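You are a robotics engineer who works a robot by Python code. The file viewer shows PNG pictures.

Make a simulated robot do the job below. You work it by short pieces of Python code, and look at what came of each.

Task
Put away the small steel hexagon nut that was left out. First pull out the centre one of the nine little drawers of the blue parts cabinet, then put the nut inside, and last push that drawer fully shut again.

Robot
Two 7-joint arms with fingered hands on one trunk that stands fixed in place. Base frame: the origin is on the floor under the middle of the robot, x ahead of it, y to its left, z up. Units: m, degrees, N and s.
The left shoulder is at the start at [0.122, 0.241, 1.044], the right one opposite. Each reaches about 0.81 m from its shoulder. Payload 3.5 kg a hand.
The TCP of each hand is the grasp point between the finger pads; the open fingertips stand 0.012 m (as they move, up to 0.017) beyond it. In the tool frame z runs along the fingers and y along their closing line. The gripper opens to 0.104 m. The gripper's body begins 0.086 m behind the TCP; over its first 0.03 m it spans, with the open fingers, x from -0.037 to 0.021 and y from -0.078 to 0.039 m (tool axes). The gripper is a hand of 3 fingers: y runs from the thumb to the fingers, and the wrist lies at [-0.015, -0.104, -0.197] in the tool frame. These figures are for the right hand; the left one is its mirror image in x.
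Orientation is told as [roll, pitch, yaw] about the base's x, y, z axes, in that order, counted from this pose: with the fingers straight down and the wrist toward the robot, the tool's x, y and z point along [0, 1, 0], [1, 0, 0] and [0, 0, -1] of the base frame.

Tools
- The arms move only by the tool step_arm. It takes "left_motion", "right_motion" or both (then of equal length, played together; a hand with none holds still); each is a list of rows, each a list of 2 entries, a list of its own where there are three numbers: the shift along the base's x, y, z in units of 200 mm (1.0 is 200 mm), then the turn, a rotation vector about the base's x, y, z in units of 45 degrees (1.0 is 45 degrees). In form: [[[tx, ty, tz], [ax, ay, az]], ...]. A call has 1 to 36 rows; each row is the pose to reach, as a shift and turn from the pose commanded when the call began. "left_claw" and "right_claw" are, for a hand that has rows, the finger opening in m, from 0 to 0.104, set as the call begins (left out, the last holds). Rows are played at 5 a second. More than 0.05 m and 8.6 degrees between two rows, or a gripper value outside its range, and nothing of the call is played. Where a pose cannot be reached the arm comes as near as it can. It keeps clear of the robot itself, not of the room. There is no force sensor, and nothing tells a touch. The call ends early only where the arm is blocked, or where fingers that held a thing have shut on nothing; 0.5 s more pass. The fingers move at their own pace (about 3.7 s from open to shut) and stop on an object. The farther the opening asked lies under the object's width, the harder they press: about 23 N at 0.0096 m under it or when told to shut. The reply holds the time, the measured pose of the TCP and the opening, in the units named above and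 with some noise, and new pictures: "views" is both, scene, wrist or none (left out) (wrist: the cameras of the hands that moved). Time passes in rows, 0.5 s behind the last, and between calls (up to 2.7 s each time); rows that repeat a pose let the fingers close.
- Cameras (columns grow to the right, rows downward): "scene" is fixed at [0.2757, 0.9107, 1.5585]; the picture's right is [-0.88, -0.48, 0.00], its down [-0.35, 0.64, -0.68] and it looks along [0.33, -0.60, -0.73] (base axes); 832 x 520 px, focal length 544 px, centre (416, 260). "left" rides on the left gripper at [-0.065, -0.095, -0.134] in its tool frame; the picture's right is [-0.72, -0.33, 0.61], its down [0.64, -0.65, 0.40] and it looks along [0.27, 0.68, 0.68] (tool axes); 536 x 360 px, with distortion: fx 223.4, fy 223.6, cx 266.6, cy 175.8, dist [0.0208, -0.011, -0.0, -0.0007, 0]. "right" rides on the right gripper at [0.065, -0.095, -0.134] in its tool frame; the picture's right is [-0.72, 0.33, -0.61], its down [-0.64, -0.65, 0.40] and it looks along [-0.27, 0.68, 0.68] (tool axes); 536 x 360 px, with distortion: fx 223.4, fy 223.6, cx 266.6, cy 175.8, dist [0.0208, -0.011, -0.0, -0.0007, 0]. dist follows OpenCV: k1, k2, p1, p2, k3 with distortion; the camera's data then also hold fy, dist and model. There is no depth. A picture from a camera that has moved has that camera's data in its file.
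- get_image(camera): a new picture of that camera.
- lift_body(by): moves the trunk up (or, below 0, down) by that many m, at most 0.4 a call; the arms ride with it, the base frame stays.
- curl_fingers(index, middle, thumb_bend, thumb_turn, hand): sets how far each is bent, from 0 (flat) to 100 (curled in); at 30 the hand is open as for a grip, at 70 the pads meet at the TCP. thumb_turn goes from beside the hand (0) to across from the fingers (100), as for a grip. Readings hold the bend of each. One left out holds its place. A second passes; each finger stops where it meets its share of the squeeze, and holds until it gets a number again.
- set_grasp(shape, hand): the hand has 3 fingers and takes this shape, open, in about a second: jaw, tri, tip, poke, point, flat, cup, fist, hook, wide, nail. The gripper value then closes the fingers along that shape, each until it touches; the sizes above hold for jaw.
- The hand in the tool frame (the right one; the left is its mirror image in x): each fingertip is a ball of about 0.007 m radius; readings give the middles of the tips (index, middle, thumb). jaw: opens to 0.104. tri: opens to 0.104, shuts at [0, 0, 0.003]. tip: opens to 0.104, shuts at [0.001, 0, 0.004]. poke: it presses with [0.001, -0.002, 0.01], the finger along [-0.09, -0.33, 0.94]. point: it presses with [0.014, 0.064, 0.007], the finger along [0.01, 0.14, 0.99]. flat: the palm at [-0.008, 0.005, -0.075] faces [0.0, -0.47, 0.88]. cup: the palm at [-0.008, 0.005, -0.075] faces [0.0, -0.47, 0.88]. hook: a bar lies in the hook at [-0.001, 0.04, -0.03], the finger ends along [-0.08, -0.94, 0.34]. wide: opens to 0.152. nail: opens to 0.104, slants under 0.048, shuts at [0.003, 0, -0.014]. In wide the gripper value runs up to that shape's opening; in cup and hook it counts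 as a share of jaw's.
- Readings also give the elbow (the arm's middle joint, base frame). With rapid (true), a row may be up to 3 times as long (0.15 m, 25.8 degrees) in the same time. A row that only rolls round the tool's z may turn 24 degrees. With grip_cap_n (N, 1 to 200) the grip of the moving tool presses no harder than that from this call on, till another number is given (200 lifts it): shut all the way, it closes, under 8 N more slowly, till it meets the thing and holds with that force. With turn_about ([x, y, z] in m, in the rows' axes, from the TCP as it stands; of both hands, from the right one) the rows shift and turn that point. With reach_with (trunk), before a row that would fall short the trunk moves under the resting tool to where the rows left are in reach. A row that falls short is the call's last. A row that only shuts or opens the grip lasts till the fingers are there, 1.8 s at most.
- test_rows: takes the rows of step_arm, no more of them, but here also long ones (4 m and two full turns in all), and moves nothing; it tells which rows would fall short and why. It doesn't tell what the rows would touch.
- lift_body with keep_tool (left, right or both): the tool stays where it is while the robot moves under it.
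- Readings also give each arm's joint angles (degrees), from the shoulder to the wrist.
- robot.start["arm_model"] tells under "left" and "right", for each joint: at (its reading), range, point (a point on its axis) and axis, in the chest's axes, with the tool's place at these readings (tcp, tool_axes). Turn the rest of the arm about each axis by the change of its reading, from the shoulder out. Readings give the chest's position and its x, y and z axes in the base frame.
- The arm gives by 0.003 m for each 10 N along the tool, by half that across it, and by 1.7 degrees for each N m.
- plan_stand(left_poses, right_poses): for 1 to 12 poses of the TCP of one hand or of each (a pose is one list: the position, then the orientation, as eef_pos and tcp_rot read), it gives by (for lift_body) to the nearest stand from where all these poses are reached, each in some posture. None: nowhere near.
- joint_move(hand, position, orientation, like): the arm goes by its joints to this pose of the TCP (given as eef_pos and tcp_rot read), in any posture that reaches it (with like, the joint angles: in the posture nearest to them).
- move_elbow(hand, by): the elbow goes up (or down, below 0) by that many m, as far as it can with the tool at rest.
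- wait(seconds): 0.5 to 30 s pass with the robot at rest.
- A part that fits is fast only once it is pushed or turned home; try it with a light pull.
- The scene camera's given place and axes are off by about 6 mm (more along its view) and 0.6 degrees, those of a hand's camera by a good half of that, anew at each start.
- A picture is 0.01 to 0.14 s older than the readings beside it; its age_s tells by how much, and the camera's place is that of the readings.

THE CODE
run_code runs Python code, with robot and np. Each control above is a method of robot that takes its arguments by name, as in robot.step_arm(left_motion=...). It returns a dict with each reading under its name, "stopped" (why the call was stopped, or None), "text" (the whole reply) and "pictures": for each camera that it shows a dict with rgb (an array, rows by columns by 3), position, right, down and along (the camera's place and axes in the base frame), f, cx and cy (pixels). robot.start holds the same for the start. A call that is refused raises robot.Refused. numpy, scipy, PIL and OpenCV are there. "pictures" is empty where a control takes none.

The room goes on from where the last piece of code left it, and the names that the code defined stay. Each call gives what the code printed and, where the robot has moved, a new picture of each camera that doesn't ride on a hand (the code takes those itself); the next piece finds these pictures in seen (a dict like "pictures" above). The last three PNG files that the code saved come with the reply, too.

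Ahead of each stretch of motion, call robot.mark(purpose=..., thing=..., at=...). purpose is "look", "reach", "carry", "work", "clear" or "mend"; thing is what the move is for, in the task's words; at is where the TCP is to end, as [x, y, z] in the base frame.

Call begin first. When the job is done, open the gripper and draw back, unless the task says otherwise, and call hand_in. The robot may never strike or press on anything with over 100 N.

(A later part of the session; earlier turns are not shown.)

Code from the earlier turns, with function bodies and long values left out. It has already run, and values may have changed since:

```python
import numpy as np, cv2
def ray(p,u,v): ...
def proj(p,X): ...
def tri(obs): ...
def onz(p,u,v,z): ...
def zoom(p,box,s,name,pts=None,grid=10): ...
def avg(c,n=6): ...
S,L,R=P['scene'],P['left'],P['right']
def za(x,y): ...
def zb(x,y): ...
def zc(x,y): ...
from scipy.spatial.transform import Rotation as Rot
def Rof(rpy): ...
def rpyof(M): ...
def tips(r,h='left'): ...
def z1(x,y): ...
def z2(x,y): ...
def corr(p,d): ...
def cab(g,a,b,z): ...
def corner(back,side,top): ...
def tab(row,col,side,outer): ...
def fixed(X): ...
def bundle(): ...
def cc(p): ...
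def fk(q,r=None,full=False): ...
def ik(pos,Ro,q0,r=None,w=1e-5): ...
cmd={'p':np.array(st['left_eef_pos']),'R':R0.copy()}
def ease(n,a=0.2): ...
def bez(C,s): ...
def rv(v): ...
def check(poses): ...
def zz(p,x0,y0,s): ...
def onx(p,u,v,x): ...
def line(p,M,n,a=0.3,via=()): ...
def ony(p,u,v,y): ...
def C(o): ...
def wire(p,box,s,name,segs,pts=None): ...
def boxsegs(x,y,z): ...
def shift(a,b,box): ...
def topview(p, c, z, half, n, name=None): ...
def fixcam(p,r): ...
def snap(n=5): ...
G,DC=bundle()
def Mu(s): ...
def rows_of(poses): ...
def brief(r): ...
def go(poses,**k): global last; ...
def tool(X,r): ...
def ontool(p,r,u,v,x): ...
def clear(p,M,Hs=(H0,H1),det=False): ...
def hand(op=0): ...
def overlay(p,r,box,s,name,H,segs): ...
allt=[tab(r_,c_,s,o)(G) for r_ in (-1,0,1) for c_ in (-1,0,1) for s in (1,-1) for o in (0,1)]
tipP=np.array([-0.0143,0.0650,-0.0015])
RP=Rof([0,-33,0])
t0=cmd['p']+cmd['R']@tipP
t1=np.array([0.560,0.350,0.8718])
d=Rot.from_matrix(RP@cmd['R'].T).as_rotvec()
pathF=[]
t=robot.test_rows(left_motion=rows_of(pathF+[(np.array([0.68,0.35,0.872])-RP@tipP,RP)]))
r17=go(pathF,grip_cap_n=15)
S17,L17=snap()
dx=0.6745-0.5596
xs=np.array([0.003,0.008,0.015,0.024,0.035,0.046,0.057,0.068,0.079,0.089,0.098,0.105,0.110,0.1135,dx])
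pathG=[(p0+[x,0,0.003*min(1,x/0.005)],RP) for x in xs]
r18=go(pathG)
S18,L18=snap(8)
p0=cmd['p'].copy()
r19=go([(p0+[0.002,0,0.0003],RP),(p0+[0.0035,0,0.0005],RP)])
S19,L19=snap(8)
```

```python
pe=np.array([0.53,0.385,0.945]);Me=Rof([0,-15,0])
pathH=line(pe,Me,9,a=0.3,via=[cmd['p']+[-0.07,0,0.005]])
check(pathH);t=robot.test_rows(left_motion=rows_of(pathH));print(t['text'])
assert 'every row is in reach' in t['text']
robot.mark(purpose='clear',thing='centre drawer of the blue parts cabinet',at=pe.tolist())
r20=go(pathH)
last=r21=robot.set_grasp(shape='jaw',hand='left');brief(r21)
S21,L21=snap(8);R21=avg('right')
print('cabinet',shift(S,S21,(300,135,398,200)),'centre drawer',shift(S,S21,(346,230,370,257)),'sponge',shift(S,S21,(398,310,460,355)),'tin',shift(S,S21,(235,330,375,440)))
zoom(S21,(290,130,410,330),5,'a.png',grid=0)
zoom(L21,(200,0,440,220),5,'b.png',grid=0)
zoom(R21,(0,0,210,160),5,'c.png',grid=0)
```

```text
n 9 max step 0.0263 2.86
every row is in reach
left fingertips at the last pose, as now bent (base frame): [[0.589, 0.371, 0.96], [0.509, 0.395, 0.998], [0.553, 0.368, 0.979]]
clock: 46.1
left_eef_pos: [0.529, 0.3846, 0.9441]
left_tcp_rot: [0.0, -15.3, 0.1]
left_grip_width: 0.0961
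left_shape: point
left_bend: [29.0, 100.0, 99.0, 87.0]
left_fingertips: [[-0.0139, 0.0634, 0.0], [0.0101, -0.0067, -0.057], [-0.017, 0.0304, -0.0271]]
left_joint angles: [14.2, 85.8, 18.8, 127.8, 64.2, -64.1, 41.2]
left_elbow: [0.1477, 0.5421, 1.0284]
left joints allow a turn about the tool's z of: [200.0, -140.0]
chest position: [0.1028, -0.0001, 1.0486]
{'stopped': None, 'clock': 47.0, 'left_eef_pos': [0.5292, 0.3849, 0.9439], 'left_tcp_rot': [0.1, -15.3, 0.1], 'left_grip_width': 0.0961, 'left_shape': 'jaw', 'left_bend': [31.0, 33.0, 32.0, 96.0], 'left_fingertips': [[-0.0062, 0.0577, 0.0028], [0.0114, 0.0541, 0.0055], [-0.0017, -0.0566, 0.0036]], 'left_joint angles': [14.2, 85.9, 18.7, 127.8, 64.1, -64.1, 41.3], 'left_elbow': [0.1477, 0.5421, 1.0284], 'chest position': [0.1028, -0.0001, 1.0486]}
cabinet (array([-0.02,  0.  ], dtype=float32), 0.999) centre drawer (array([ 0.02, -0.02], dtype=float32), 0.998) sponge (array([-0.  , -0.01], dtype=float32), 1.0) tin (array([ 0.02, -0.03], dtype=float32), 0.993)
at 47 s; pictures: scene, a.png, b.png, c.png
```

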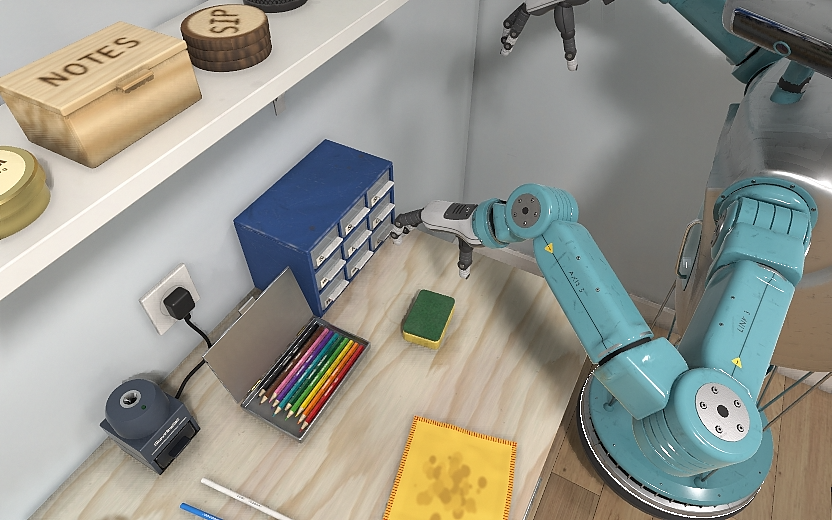

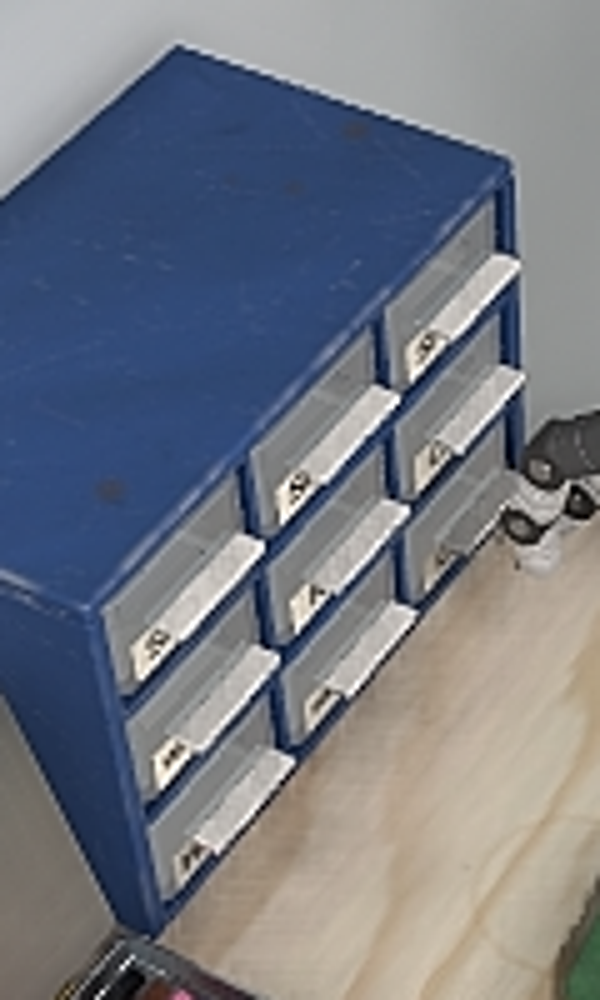

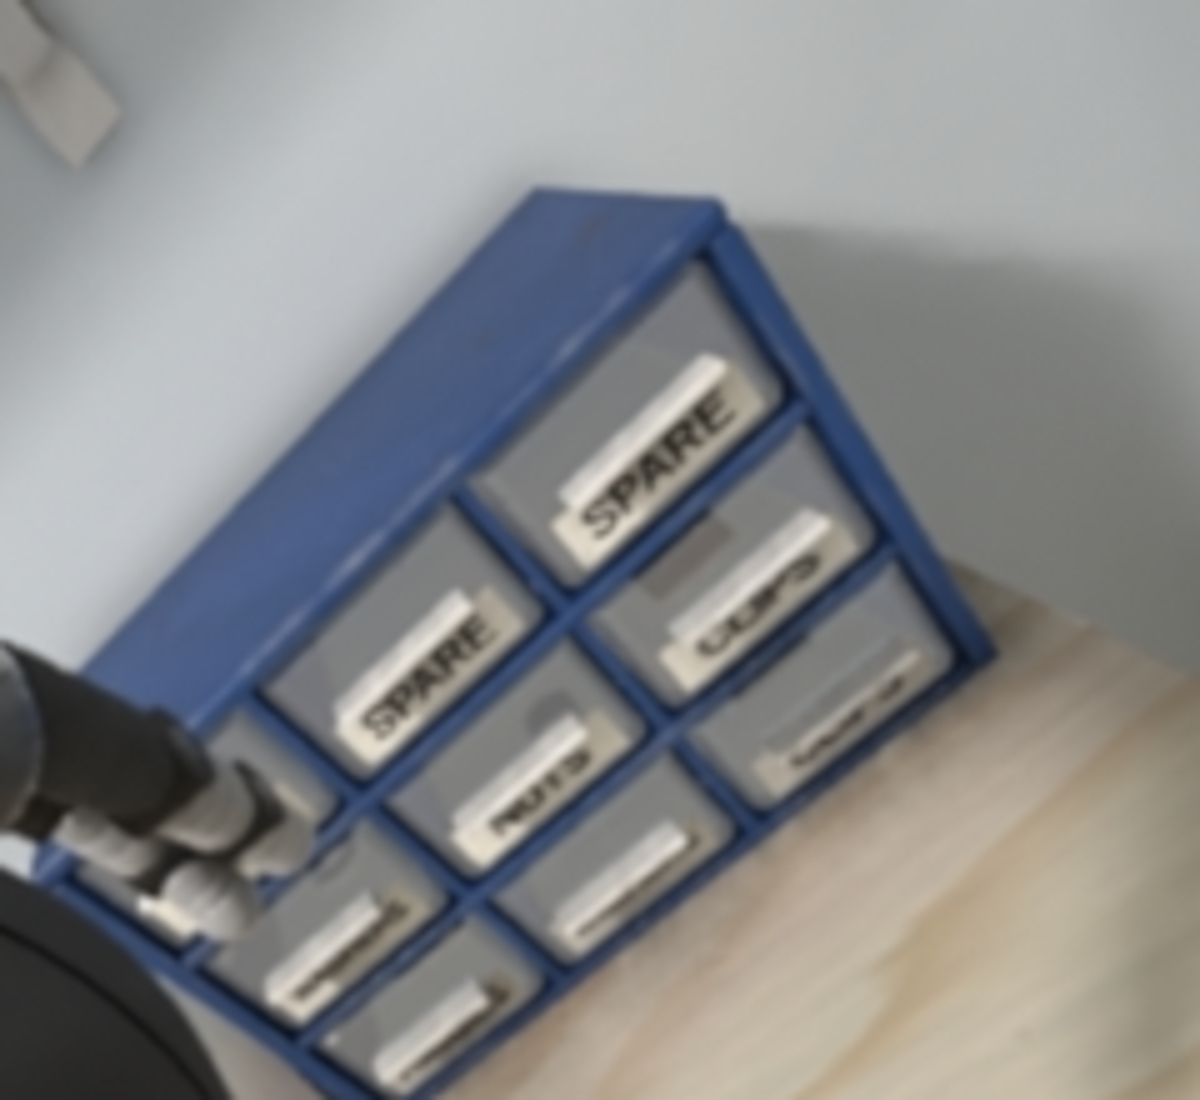

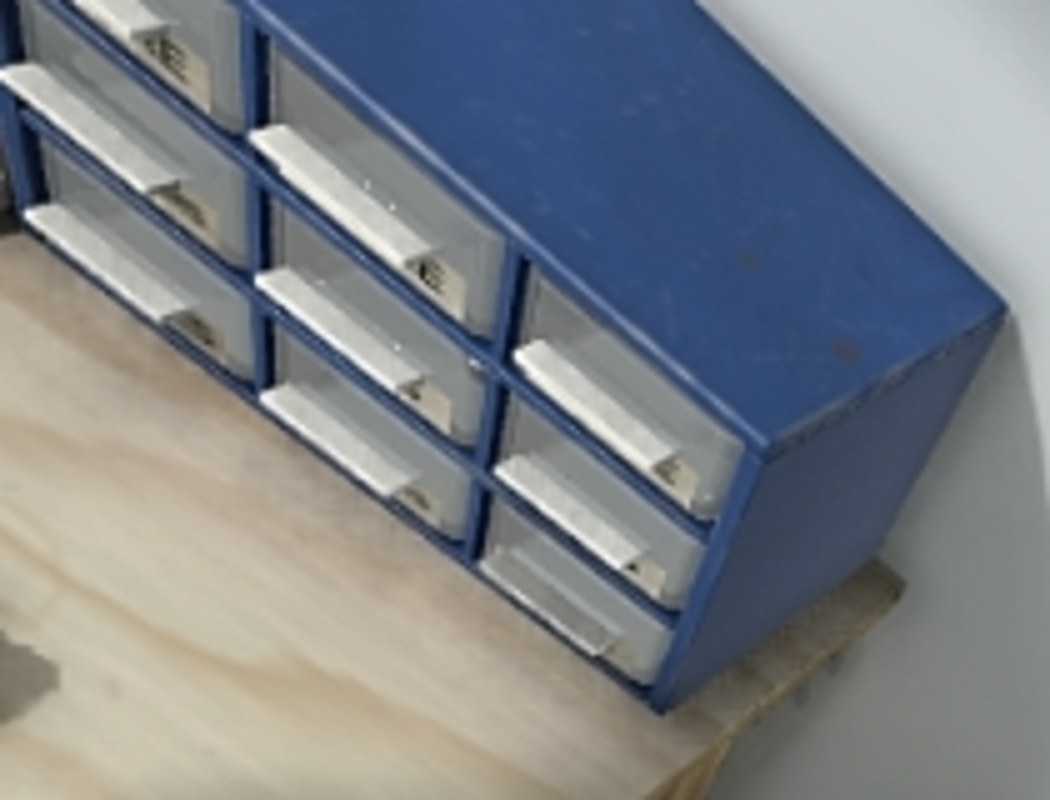

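Request:
hand_in()

```text
Handed in.
```

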